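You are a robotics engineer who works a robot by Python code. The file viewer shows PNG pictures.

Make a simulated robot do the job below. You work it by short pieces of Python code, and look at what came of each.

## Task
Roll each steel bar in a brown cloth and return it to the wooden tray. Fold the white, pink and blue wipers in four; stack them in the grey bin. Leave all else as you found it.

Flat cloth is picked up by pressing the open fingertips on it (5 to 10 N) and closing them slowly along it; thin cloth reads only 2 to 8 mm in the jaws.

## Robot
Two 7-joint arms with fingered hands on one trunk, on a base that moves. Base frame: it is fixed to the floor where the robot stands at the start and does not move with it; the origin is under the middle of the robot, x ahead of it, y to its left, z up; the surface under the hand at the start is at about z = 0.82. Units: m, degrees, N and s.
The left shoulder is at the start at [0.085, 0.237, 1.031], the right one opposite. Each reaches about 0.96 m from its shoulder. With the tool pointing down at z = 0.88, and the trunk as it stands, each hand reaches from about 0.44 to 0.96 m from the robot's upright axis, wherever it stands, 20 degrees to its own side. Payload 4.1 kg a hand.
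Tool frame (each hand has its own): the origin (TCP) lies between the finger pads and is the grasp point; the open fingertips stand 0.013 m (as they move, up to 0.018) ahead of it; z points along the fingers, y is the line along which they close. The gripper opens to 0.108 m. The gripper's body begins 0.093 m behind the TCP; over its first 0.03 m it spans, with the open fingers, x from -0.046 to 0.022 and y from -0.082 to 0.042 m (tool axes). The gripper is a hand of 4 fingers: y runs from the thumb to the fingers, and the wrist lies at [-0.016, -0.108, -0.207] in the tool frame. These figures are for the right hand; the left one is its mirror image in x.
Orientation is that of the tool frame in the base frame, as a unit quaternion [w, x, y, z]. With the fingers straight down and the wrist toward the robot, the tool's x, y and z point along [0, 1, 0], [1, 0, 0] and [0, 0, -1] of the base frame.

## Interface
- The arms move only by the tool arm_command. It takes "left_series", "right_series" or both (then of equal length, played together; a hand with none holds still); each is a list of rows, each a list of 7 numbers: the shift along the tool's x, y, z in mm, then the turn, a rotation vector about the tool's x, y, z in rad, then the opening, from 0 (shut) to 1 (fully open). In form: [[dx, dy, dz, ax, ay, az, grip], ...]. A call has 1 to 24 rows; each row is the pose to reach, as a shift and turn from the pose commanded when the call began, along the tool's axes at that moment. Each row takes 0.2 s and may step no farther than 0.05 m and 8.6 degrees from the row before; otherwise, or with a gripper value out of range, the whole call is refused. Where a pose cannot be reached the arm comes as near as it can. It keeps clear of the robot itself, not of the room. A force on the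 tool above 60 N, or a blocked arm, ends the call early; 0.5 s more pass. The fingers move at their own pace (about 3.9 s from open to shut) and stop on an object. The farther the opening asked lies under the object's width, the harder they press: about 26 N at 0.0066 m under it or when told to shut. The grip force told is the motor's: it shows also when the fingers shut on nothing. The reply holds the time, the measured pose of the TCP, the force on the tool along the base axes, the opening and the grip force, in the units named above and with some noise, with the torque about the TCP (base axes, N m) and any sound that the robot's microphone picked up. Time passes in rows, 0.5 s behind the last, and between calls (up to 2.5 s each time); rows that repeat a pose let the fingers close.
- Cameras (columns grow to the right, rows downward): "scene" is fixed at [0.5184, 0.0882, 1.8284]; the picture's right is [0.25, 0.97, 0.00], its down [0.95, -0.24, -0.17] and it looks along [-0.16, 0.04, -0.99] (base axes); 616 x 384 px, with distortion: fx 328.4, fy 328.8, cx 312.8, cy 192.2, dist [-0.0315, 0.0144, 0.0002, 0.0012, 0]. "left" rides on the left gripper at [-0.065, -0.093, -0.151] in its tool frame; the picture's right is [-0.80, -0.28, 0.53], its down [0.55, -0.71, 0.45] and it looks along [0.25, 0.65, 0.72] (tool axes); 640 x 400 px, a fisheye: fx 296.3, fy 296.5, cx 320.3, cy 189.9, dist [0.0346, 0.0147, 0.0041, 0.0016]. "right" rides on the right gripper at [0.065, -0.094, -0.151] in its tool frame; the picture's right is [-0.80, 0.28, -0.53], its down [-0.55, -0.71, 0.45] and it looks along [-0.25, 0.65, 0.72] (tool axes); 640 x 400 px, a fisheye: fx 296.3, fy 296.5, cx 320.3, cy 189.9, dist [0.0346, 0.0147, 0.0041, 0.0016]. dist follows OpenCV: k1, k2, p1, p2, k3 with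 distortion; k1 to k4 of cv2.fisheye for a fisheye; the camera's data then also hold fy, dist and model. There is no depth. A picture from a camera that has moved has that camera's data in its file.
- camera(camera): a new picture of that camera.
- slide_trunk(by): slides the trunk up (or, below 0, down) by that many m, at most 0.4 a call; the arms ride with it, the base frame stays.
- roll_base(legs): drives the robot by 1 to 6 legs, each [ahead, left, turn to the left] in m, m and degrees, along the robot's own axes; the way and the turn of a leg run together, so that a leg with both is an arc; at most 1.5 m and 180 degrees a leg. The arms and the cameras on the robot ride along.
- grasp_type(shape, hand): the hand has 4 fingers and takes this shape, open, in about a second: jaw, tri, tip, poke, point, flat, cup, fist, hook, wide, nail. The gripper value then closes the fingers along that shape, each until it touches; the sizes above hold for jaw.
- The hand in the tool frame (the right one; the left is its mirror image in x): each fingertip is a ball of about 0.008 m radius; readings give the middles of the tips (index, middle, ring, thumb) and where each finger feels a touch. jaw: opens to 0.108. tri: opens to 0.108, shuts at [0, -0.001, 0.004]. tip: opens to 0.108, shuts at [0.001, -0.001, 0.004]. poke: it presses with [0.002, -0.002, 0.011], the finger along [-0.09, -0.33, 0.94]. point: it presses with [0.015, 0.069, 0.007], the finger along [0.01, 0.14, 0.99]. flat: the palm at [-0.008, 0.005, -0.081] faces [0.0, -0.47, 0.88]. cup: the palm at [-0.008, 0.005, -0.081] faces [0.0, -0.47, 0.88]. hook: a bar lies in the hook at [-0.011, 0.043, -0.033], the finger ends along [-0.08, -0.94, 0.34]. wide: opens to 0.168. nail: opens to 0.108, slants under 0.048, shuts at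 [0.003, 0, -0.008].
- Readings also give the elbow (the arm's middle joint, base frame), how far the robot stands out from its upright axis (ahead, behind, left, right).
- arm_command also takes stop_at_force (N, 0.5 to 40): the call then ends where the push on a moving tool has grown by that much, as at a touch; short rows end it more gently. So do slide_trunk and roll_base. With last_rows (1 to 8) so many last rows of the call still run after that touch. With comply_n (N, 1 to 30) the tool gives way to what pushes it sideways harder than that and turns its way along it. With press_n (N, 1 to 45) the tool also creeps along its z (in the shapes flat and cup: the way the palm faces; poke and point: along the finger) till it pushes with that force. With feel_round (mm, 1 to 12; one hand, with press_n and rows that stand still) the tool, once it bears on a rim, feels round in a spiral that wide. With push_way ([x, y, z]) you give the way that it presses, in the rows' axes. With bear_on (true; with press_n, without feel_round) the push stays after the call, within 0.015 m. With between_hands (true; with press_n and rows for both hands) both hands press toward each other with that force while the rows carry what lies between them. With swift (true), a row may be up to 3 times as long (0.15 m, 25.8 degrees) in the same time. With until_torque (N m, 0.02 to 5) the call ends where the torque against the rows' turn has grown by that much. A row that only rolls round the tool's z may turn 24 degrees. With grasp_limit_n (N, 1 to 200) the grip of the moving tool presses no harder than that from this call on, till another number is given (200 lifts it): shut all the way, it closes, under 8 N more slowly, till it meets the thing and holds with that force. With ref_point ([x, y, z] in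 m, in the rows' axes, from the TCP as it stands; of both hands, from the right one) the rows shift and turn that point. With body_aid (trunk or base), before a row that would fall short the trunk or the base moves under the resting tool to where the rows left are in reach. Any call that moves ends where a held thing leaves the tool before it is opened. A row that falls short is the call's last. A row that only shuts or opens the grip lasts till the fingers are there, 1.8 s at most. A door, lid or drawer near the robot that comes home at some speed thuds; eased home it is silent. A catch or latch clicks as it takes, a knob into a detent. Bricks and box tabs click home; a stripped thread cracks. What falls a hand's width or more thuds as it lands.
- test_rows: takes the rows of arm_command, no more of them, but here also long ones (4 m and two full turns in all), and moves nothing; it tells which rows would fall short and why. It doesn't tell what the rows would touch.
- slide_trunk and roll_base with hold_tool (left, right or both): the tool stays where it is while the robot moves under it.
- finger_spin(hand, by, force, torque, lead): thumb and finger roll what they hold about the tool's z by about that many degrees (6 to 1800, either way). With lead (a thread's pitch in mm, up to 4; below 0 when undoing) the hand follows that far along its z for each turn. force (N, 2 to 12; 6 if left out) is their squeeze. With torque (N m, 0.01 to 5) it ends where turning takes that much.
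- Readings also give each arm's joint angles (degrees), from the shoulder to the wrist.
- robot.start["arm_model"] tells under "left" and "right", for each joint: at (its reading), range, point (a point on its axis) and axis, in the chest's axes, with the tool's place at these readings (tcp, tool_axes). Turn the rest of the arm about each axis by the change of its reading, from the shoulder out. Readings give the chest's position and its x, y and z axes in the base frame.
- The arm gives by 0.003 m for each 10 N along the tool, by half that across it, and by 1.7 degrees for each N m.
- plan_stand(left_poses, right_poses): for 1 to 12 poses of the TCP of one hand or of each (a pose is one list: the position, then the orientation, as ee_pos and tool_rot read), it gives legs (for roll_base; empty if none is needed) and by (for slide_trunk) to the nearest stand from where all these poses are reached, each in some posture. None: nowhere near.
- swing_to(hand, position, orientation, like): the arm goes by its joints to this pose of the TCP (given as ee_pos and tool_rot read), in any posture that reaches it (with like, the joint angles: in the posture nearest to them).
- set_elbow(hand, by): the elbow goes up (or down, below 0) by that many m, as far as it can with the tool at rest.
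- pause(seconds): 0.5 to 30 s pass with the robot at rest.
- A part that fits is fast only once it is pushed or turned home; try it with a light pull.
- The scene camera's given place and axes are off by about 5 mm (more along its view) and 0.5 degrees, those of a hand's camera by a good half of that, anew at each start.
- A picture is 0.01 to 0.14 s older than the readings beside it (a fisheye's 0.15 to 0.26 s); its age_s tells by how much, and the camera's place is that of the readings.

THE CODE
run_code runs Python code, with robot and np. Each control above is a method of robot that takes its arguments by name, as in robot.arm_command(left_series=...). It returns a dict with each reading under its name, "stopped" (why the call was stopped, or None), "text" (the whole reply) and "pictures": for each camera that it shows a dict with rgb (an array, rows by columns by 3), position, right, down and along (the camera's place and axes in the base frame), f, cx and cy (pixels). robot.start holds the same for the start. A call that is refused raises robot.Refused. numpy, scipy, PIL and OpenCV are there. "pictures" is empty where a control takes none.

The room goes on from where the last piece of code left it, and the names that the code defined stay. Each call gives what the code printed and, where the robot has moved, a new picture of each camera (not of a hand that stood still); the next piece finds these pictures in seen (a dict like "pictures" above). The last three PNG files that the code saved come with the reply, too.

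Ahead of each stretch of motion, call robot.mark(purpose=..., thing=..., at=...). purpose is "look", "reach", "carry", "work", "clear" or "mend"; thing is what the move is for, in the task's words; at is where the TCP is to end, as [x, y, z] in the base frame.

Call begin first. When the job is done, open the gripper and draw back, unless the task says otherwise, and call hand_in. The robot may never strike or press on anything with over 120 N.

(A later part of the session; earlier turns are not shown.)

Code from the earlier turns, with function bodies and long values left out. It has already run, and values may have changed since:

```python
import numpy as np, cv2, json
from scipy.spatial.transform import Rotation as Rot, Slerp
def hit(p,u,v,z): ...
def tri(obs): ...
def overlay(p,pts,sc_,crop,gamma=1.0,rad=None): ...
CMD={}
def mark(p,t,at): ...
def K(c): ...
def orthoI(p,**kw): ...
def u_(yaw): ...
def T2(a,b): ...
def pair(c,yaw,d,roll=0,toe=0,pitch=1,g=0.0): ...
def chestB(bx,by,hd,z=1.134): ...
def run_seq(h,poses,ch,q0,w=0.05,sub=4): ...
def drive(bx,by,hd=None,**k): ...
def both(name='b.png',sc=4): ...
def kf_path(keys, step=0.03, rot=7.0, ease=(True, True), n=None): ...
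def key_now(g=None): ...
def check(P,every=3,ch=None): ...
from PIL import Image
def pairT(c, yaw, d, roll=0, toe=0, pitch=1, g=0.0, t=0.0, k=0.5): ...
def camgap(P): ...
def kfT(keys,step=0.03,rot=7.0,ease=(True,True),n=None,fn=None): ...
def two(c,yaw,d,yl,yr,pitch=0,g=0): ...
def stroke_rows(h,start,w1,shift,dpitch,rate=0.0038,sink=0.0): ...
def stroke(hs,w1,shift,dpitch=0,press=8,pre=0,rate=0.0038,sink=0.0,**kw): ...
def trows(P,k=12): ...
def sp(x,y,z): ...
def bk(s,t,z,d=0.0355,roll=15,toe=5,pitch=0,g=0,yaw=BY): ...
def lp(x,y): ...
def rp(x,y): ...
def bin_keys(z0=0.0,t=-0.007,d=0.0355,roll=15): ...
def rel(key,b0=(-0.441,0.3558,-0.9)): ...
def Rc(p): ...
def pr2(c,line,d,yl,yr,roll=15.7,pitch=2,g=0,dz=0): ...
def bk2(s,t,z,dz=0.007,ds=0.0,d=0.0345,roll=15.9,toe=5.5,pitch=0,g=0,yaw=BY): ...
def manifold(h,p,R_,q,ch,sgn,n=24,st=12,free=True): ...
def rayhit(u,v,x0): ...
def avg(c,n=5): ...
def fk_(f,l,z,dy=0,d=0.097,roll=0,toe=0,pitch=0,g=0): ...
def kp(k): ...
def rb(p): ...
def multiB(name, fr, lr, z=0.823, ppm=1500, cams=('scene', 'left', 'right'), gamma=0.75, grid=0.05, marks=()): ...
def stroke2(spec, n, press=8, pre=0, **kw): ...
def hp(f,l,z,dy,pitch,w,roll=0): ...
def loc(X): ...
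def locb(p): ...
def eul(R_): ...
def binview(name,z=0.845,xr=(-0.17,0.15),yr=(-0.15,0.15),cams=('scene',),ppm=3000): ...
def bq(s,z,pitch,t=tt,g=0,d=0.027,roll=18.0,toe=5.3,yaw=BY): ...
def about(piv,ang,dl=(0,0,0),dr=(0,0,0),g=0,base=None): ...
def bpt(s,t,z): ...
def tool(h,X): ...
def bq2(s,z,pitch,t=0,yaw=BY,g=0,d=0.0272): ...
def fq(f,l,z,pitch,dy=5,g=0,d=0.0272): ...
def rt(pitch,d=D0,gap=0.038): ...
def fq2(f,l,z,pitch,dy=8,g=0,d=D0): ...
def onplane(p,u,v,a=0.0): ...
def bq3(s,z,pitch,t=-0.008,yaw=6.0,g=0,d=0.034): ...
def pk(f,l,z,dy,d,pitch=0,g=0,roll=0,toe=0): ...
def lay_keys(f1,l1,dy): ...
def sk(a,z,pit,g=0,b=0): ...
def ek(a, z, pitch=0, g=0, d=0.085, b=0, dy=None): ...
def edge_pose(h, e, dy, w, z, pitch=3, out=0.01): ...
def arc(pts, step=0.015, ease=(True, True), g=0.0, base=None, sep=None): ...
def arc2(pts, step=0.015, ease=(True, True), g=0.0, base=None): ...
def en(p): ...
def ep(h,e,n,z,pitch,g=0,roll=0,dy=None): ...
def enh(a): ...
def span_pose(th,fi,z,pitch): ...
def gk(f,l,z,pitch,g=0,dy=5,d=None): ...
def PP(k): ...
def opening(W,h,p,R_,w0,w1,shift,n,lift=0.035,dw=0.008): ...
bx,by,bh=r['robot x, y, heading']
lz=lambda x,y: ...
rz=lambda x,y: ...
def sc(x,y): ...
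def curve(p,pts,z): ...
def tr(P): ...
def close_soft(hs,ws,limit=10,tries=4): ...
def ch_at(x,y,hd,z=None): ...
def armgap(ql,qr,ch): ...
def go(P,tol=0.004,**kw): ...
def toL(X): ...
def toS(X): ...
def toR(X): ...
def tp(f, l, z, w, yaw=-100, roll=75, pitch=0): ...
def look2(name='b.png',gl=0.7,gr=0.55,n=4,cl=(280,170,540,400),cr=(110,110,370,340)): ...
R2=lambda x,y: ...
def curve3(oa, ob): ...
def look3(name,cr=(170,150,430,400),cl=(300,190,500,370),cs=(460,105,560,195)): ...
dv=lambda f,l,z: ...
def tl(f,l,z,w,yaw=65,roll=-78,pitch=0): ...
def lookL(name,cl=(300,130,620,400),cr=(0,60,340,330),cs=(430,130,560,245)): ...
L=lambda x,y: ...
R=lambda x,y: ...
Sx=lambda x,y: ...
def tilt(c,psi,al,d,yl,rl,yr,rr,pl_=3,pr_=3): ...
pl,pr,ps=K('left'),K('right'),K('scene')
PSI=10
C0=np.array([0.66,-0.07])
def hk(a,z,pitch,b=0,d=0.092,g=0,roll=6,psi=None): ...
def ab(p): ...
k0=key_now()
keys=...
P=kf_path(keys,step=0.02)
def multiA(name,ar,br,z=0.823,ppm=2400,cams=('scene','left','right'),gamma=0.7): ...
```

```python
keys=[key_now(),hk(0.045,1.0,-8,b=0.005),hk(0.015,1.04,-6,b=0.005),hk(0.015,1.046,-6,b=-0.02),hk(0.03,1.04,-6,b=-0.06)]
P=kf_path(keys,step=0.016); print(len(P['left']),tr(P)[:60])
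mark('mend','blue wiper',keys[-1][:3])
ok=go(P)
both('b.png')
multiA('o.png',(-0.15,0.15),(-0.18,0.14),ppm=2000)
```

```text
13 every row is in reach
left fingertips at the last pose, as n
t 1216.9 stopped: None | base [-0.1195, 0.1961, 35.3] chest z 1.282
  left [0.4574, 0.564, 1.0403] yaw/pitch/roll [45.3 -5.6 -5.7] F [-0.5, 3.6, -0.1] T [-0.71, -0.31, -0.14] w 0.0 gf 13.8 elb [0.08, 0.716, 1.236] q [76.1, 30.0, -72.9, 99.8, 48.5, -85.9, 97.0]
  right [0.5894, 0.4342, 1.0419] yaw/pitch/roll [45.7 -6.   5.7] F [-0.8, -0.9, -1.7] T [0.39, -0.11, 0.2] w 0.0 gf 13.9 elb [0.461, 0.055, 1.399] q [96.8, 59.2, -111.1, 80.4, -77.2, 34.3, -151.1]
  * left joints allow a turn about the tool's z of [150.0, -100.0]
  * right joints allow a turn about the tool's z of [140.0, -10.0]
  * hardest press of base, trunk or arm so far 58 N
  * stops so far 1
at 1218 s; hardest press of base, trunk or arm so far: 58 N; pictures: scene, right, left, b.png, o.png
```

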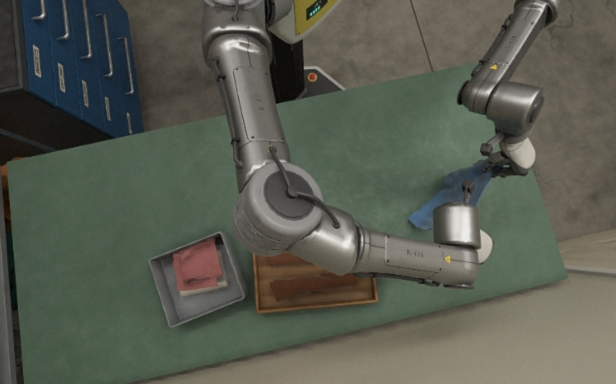

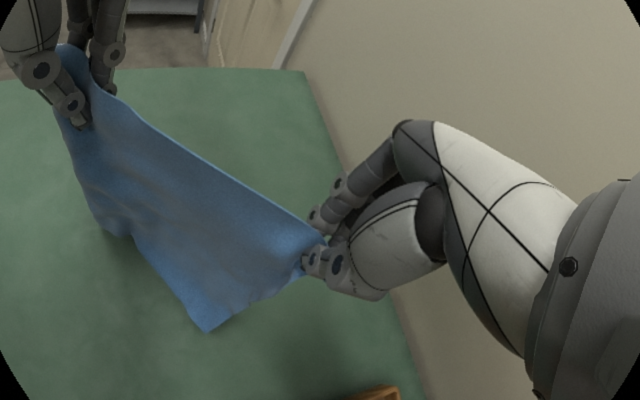

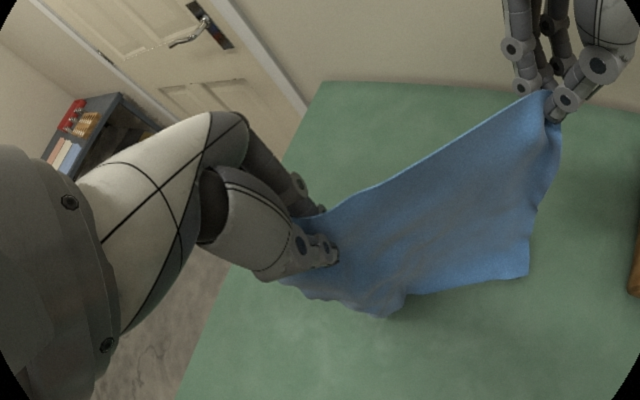

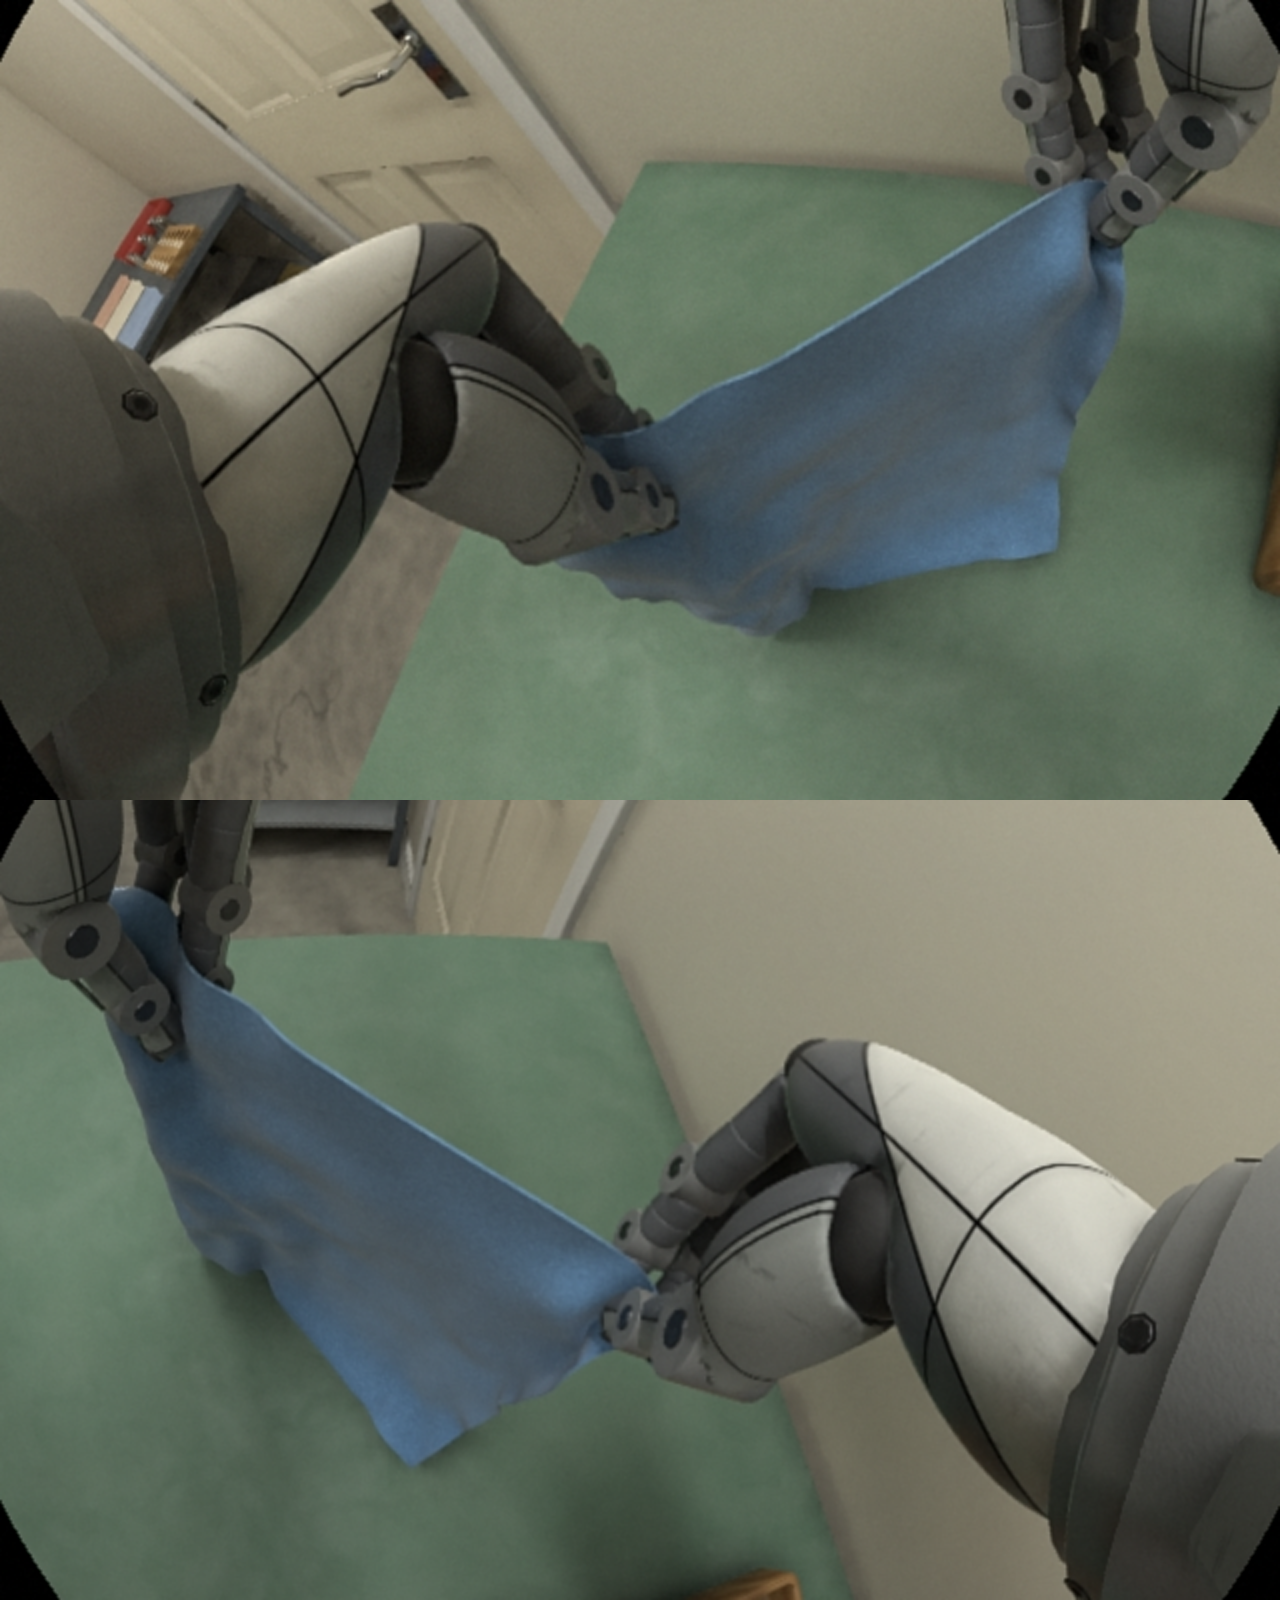

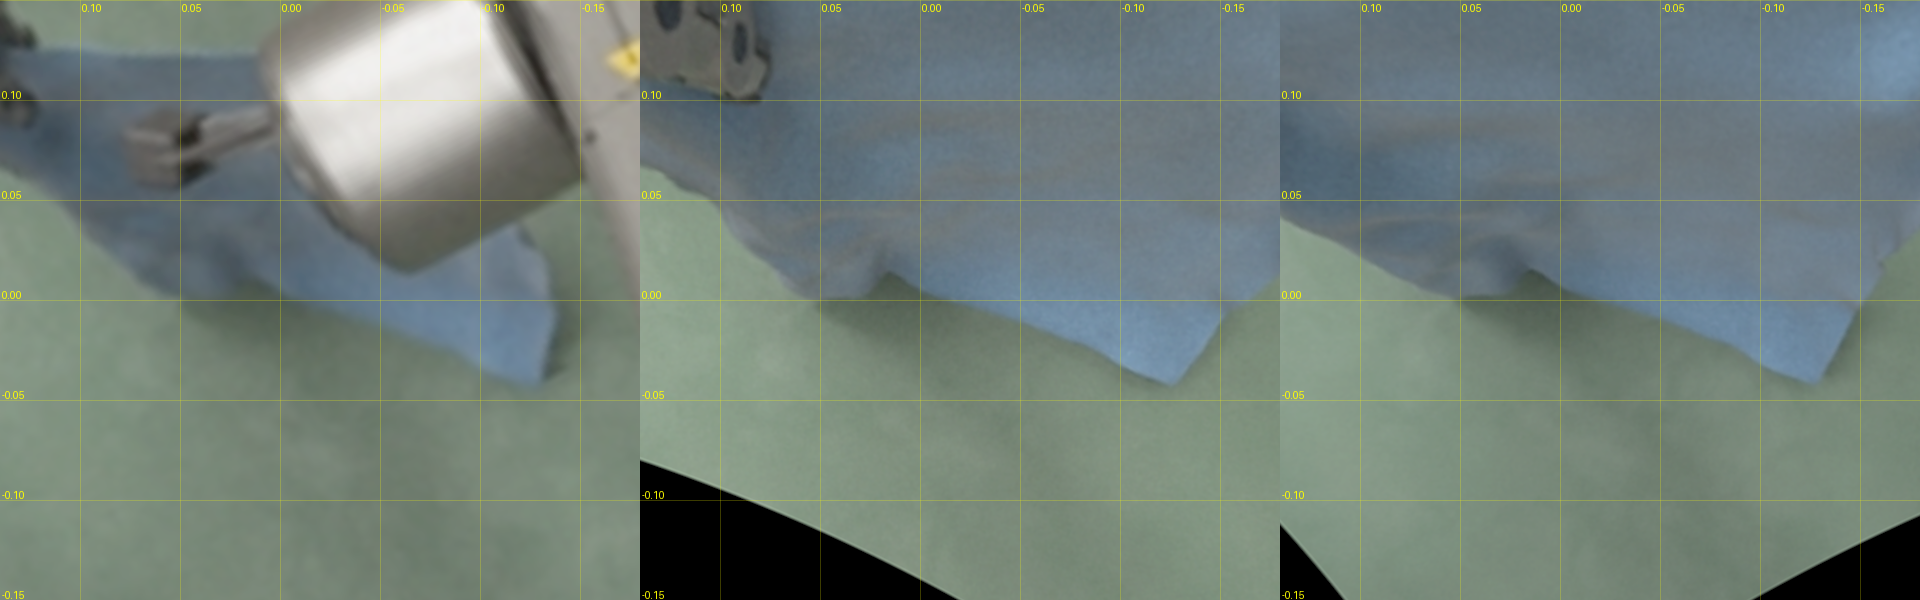

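```python
keys=[key_now(),hk(0.01,1.072,-14,b=-0.045),hk(-0.04,1.082,-28,b=0.0),hk(-0.07,1.078,-38,b=0.04)]
P=kf_path(keys,step=0.018); t=tr(P); print(len(P['left']),t[:300]); check(P,every=4)
if t.startswith('every'):
    mark('mend','blue wiper',keys[-1][:3])
    ok=go(P)
    both('b.png')
```

```text
11 every row is in reach
left fingertips at the last pose, as now bent (base frame): [[0.321, 0.559, 1.073], [0.308, 0.569, 1.073], [0.297, 0.583, 1.075], [0.311, 0.558, 1.079]]
right fingertips at the last pose, as now bent (base frame): [[0.442, 0.441, 1.073], [0.456, 0.427, 1.073], [0.468, 0.413, 1.
left err 0.0000 margin [(28, 5), (28, 5), (30, 5)] clear 0.329 [ 81.  47. -70. 110.  92. -84.  89.]
right err 0.0000 margin [(18, 6), (20, 6), (22, 6)] clear 0.111 [  92.   51.  -92.   78.  -70.   75. -149.]
t 1221.9 stopped: None | base [-0.1195, 0.1961, 35.3] chest z 1.2825
  left [0.3161, 0.5639, 1.079] yaw/pitch/roll [ 45.3 -37.8  -5.6] F [-0.8, 7.1, -0.4] T [-1.2, -0.44, -0.02] w 0.0 gf 14.2 elb [0.01, 0.771, 1.254] q [72.9, 42.9, -58.6, 109.3, 86.5, -94.5, 88.9]
  right [0.4479, 0.4328, 1.0787] yaw/pitch/roll [ 45.8 -38.1   5.8] F [-0.8, -1.6, -3.0] T [0.32, -0.2, 0.11] w 0.0 gf 13.7 elb [0.451, 0.121, 1.417] q [101.6, 50.0, -109.9, 79.0, -58.2, 65.5, -153.8]
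  * left joints allow a turn about the tool's z of [150.0, -70.0]
  * right joints allow a turn about the tool's z of [110.0, -20.0]
  * hardest press of base, trunk or arm so far 58 N
  * stops so far 1
at 1224 s; hardest press of base, trunk or arm so far: 58 N; pictures: scene, right, left, b.png
```

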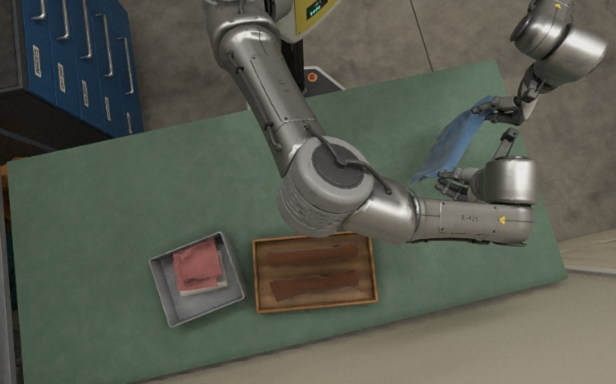

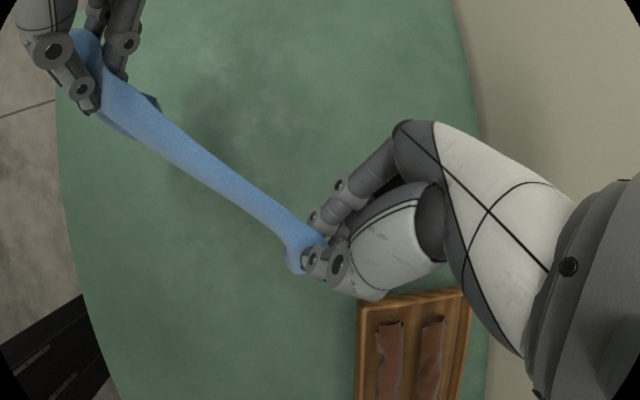

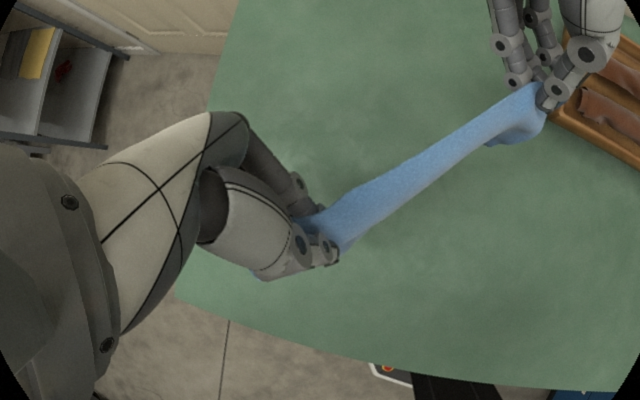

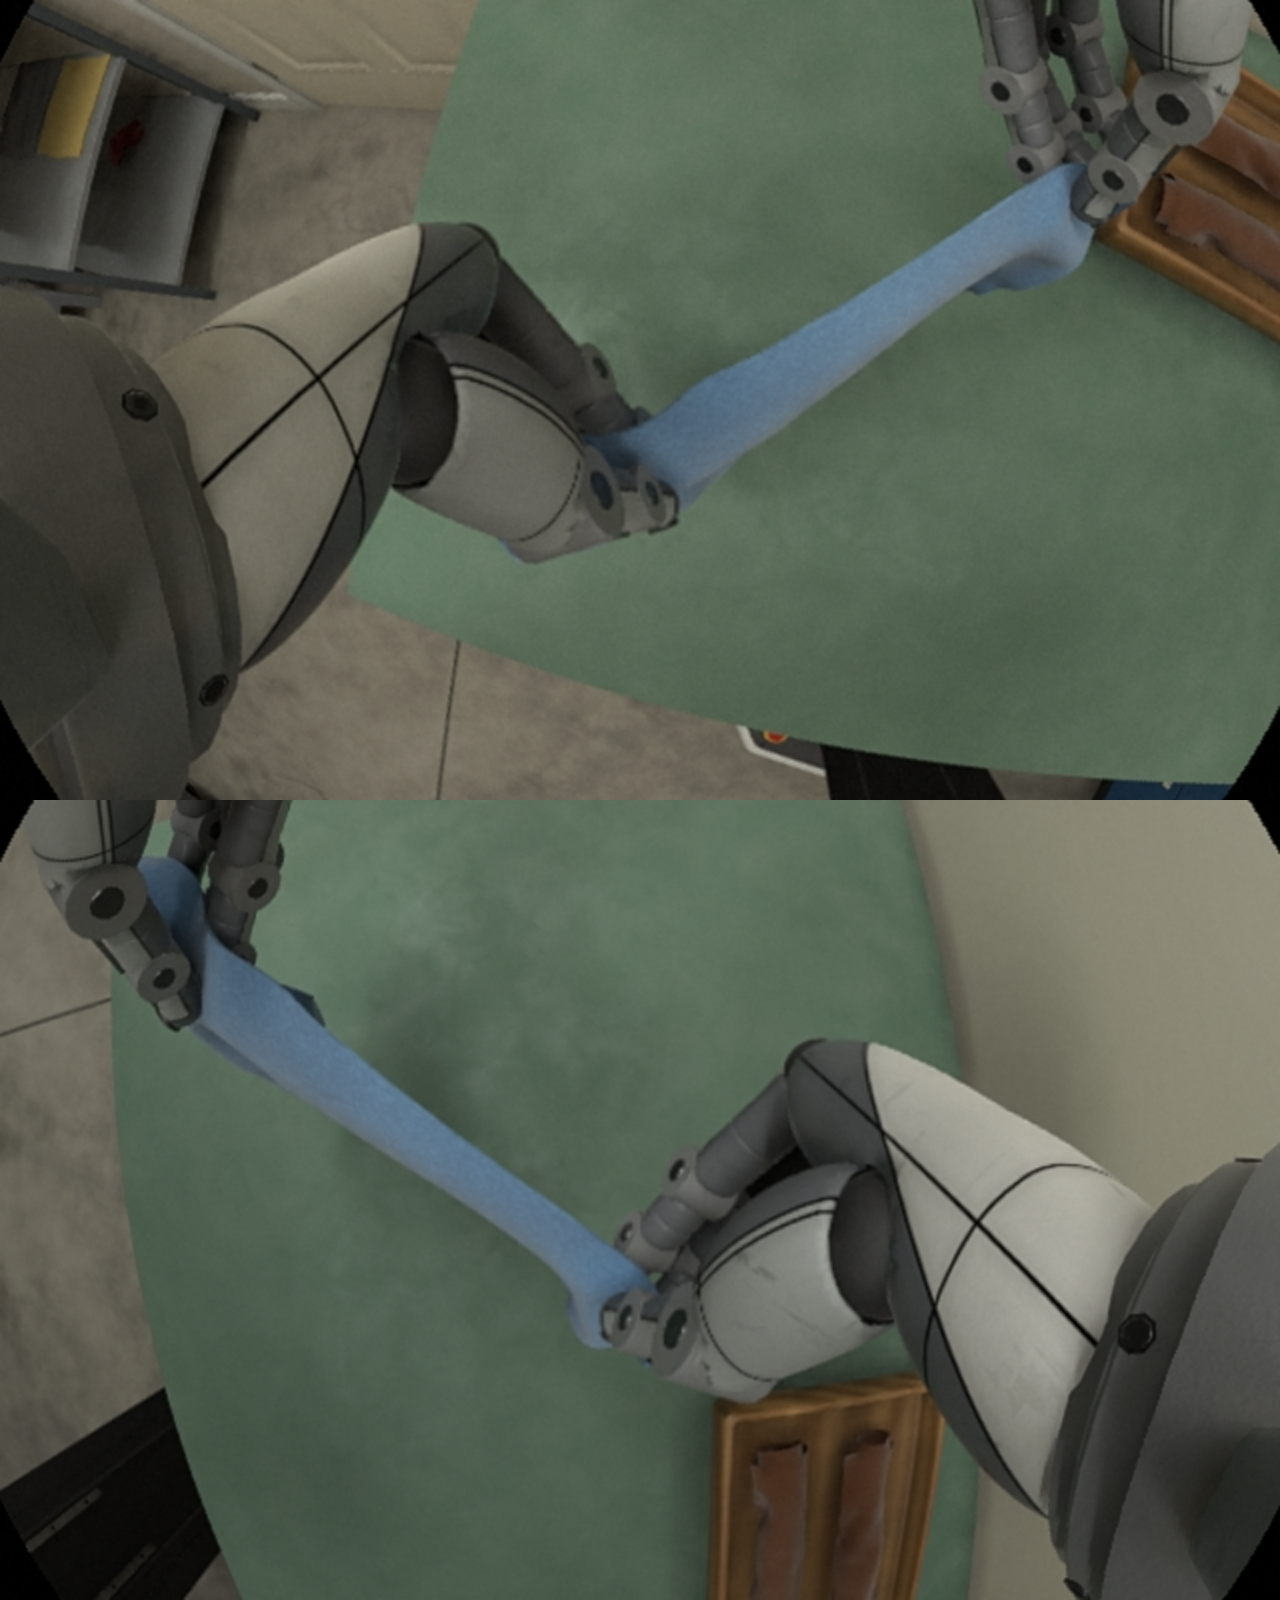

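```python
pl,pr,ps=K('left'),K('right'),K('scene')
a=enh(overlay(pr,[],8,(85,55,205,165),0.7)); b=enh(overlay(ps,[],8,(400,85,520,195),0.6))
Image.fromarray(np.hstack([a,b])).save('zc.png')
print(ab(pr['position']),ab(pl['position']),ab(CMD['left'][0]),ab(CMD['right'][0]))
for z in (0.845,0.86,0.88,0.9):
    print(z,'D tip',ab(hit(pr,156.5,97.5,z)),ab(hit(pr,142,92,z)),ab(hit(pr,162,112,z)),'near bulge',ab(hit(pr,120,131,z)),'C',ab(hit(pl,487,146,z)))
```

```text
[-0.049 -0.003  1.262] [-0.054  0.086  1.264] [-0.07   0.132  1.078] [-0.07  -0.052  1.078]
0.845 D tip [-0.046  0.208  0.845] [-0.051  0.233  0.845] [-0.058  0.187  0.845] near bulge [-0.117  0.228  0.845] C [-0.106 -0.09   0.845]
0.86 D tip [-0.046  0.2    0.86 ] [-0.052  0.224  0.86 ] [-0.058  0.18   0.86 ] near bulge [-0.115  0.219  0.86 ] C [-0.105 -0.084  0.86 ]
0.88 D tip [-0.046  0.19   0.88 ] [-0.052  0.213  0.88 ] [-0.057  0.171  0.88 ] near bulge [-0.111  0.209  0.88 ] C [-0.102 -0.075  0.88 ]
0.9 D tip [-0.046  0.18   0.9  ] [-0.052  0.202  0.9  ] [-0.057  0.161  0.9  ] near bulge [-0.108  0.197  0.9  ] C [-0.099 -0.067  0.9  ]
at 1224 s; hardest press of base, trunk or arm so far: 58 N; pictures: zc.png
```

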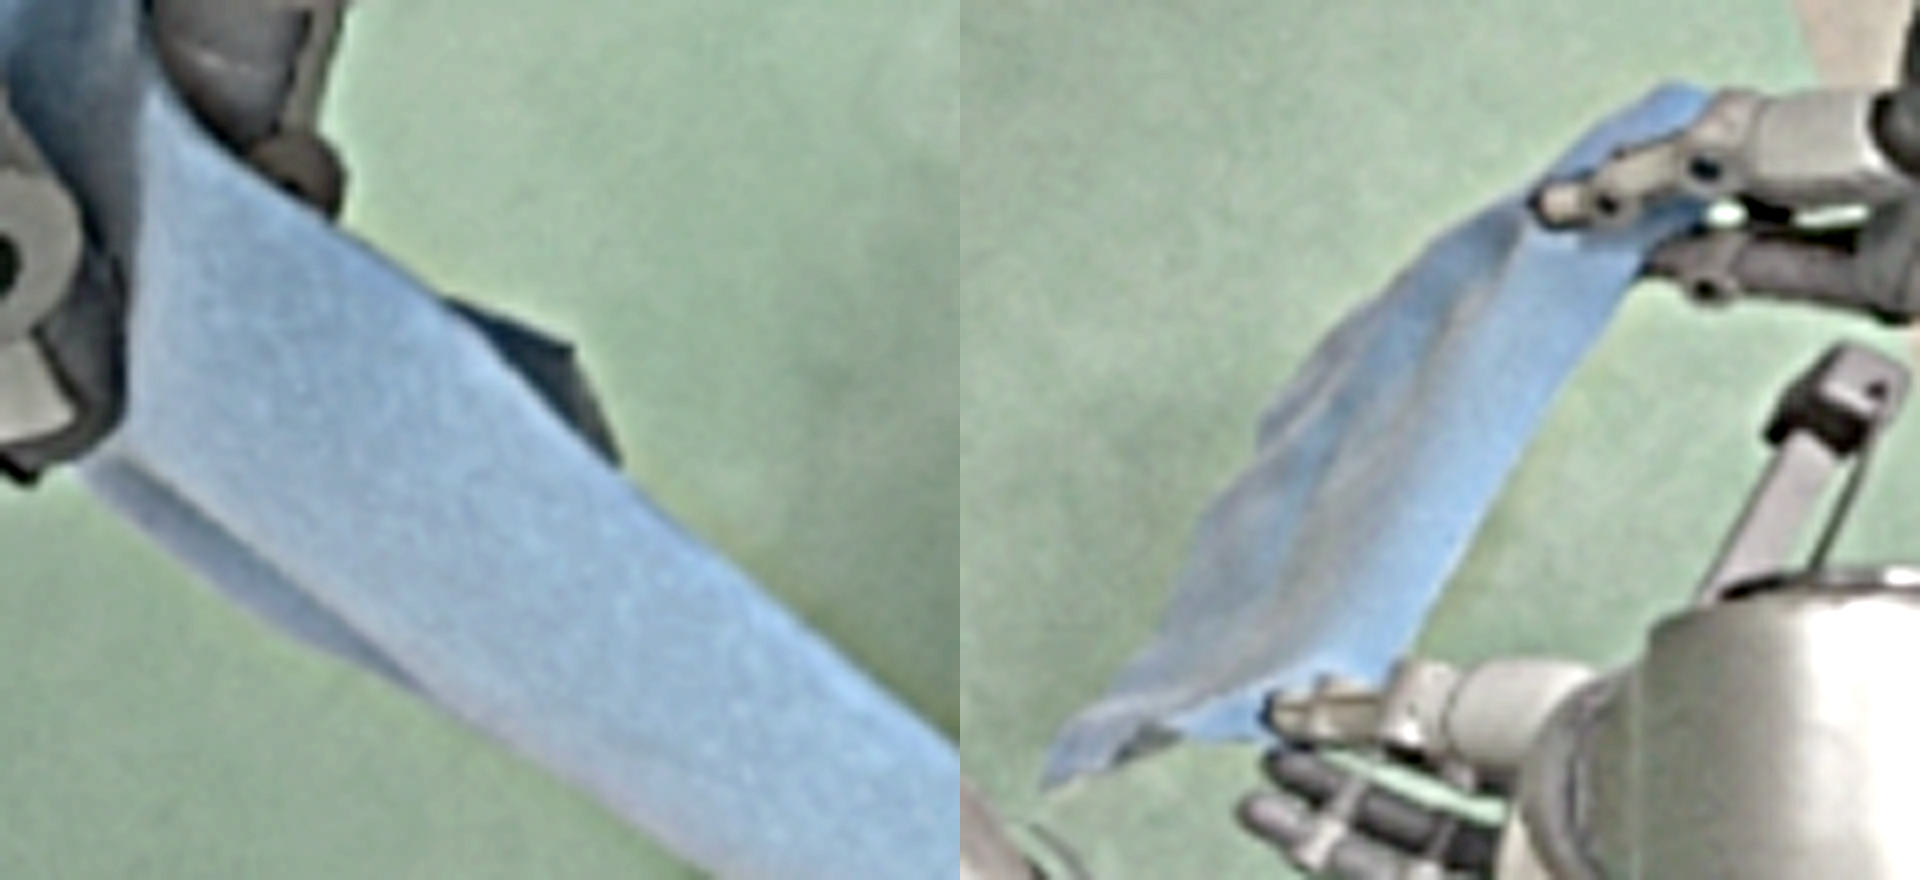

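```python
keys=[key_now(),hk(0.0,1.084,-24,b=0.04),hk(0.085,1.082,-8,b=0.04),hk(0.11,1.072,0,b=0.04),hk(0.095,1.06,4,b=0.037),hk(0.055,1.05,8,b=0.03),hk(0.012,1.026,8,b=0.02),hk(-0.03,0.994,0,b=0.012),hk(-0.062,0.962,-14,b=0.01),hk(-0.07,0.948,-26,b=0.01)]
P=kf_path(keys,step=0.018); t=tr(P); print(len(P['left']),t[:300]); check(P,every=4)
if t.startswith('every'):
    mark('work','blue wiper',keys[-1][:3])
    ok=go(P)
    both('b.png')
    multiA('o.png',(-0.12,0.18),(-0.15,0.17),ppm=2000)
```

```text
26 every row is in reach
left fingertips at the last pose, as now bent (base frame): [[0.344, 0.54, 0.943], [0.33, 0.55, 0.942], [0.319, 0.563, 0.945], [0.333, 0.538, 0.949]]
right fingertips at the last pose, as now bent (base frame): [[0.466, 0.419, 0.943], [0.479, 0.407, 0.943], [0.489, 0.392, 0.946
left err 0.0000 margin [(24, 5), (31, 5), (37, 5), (29, 3), (24, 3), (26, 3), (30, 3)] clear 0.289 [ 70.  40. -79. 112.  64. -78.  99.]
right err 0.0000 margin [(20, 6), (23, 6), (27, 7), (26, 7), (28, 7), (29, 7), (29, 6)] clear 0.136 [  83.   53.  -97.   85.  -85.   53. -143.]
t 1234.3 stopped: None | base [-0.1195, 0.1961, 35.3] chest z 1.2824
  left [0.3366, 0.5428, 0.9489] yaw/pitch/roll [ 45.1 -25.8  -5.6] F [0.3, 5.7, 1.2] T [-1.03, -0.21, -0.12] w 0.0 gf 13.9 elb [0.01, 0.748, 1.168] q [62.4, 36.3, -68.6, 111.0, 58.8, -87.1, 94.4]
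  right [0.4695, 0.411, 0.9493] yaw/pitch/roll [ 45.7 -26.2   5.8] F [-1.2, -1.4, -1.8] T [0.54, -0.39, 0.17] w 0.0 gf 13.8 elb [0.464, 0.105, 1.373] q [94.6, 51.0, -117.3, 85.4, -71.4, 40.9, -146.9]
  * left joints allow a turn about the tool's z of [170.0, -130.0]
  * right joints allow a turn about the tool's z of [140.0, -10.0]
  * hardest press of base, trunk or arm so far 58 N
  * stops so far 1
at 1235 s; hardest press of base, trunk or arm so far: 58 N; pictures: scene, right, left, b.png, o.png
```

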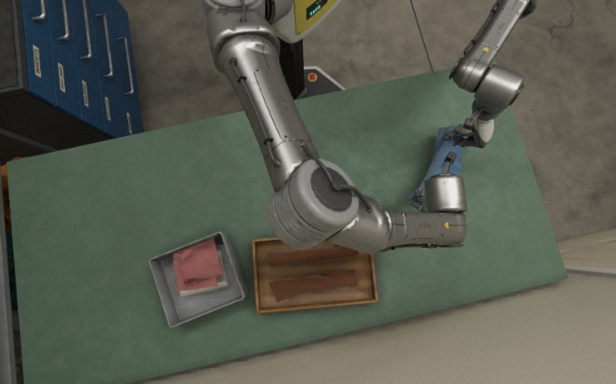

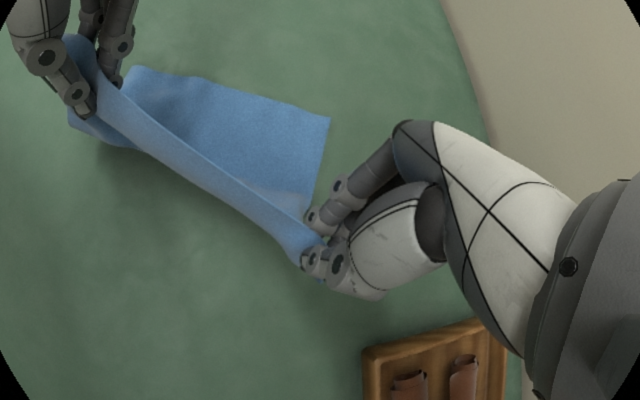

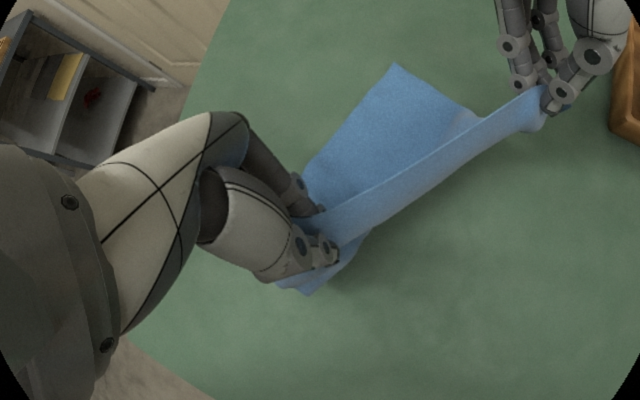

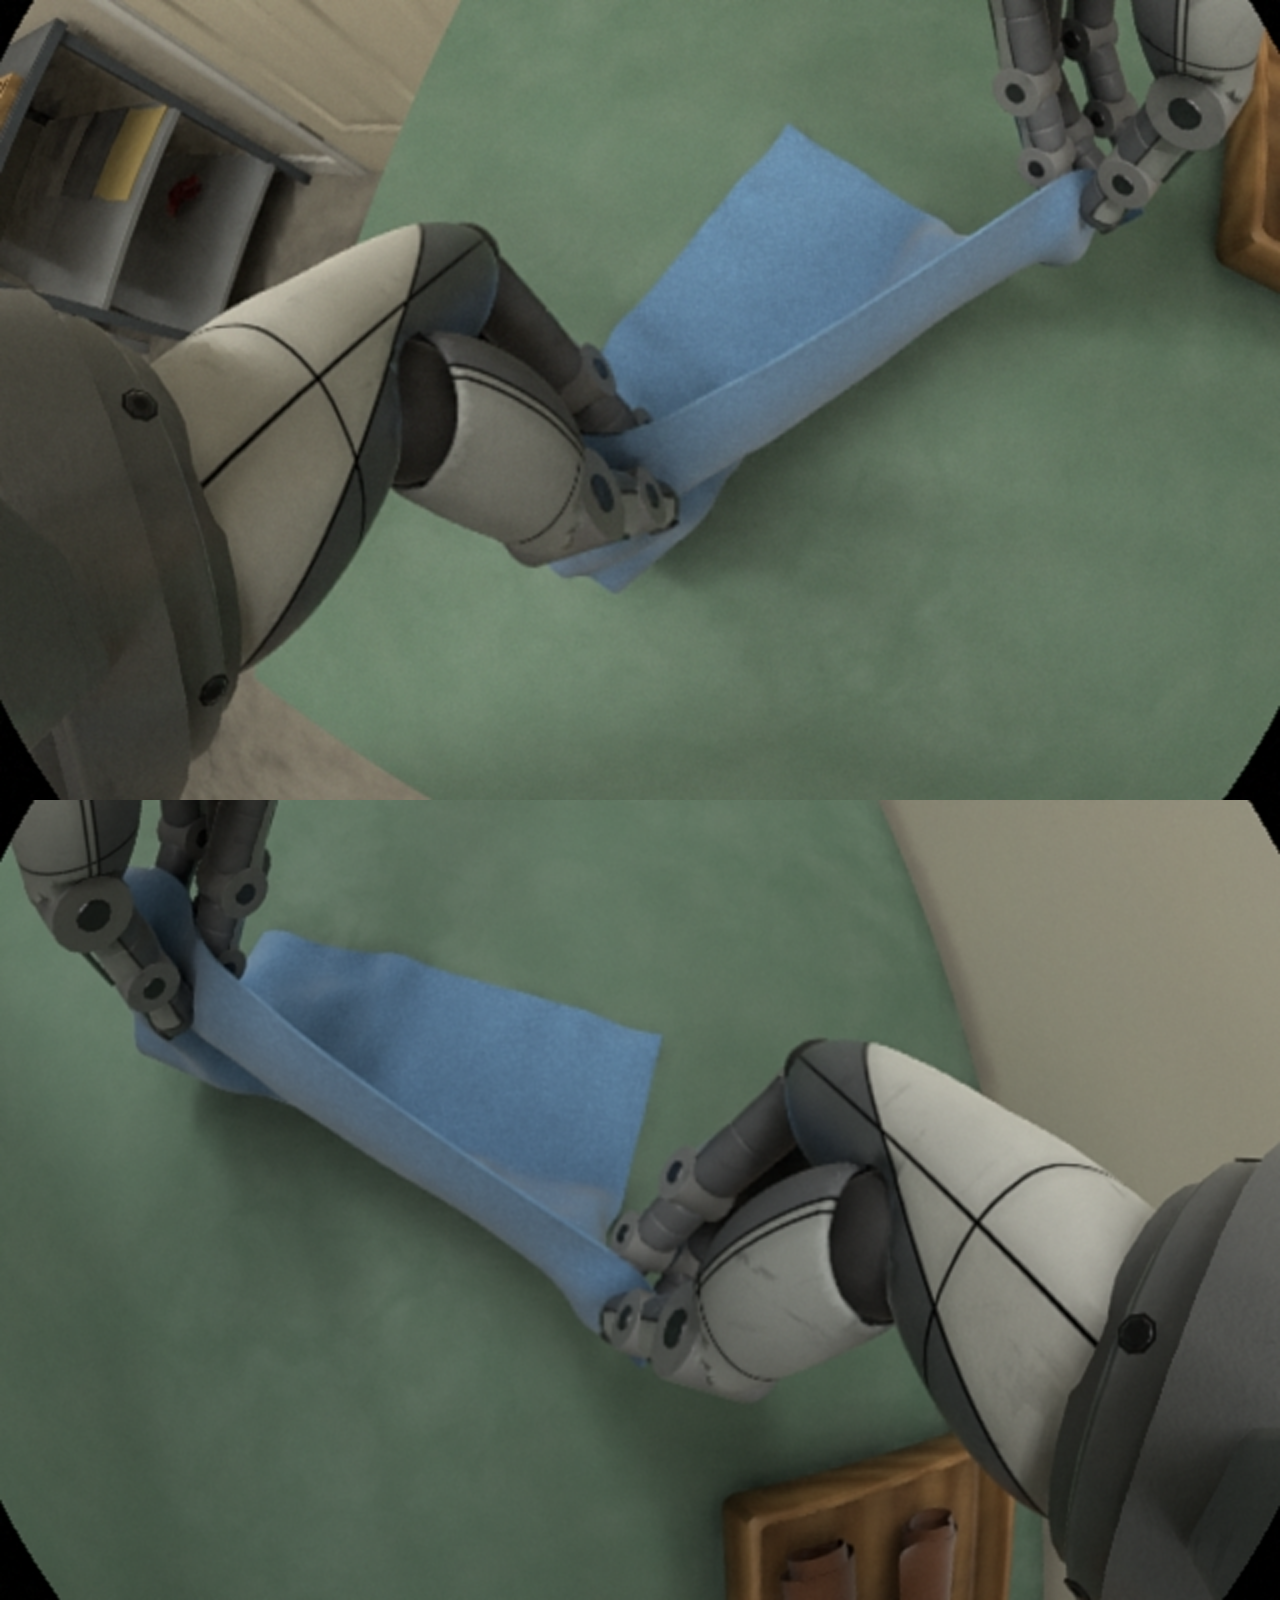

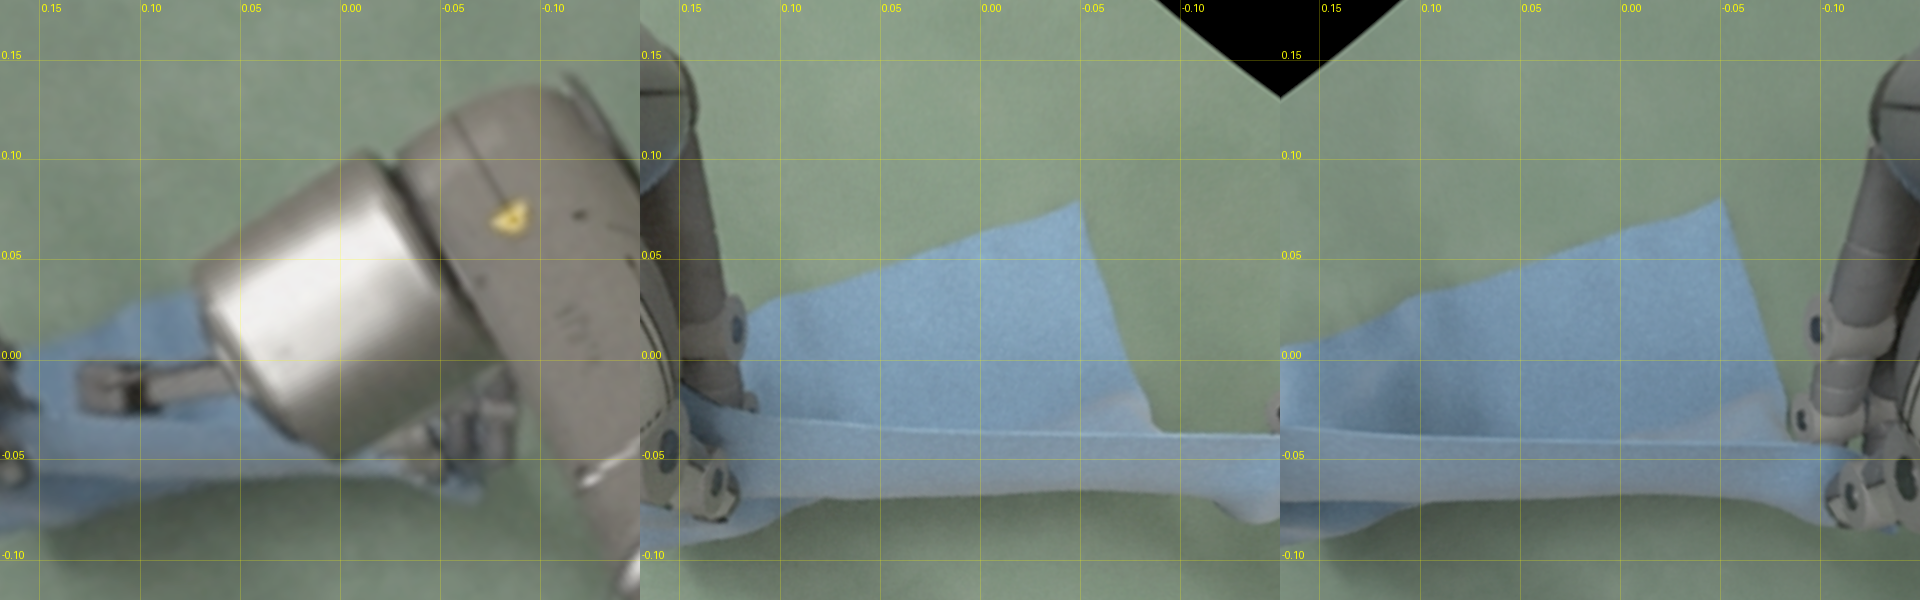

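```python
for c in ['left','right','scene']: avg(c,4)
pl,pr,ps=K('left'),K('right'),K('scene')
multiA('o.png',(-0.14,0.12),(-0.11,0.24),ppm=2600,cams=('scene','right'))
a=enh(overlay(pr,[],7,(55,40,215,170),0.7)); b=enh(overlay(ps,[],10,(405,110,485,201),0.6))
Image.fromarray(np.hstack([a,b])).save('zc.png')
print('C',ab(tri([(pl,394.5,61.5),(pr,330,117.5)])[0]))
print('left bulge',ab(tri([(pl,308,296),(pr,68,124)])[0]))
print(ab(CMD['left'][0]),ab(CMD['right'][0]))
```

```text
C [ 0.079 -0.051  0.823]
left bulge [-0.097  0.153  0.882]
[-0.07   0.102  0.948] [-0.07  -0.082  0.948]
at 1235 s; hardest press of base, trunk or arm so far: 58 N; pictures: o.png, zc.png
```

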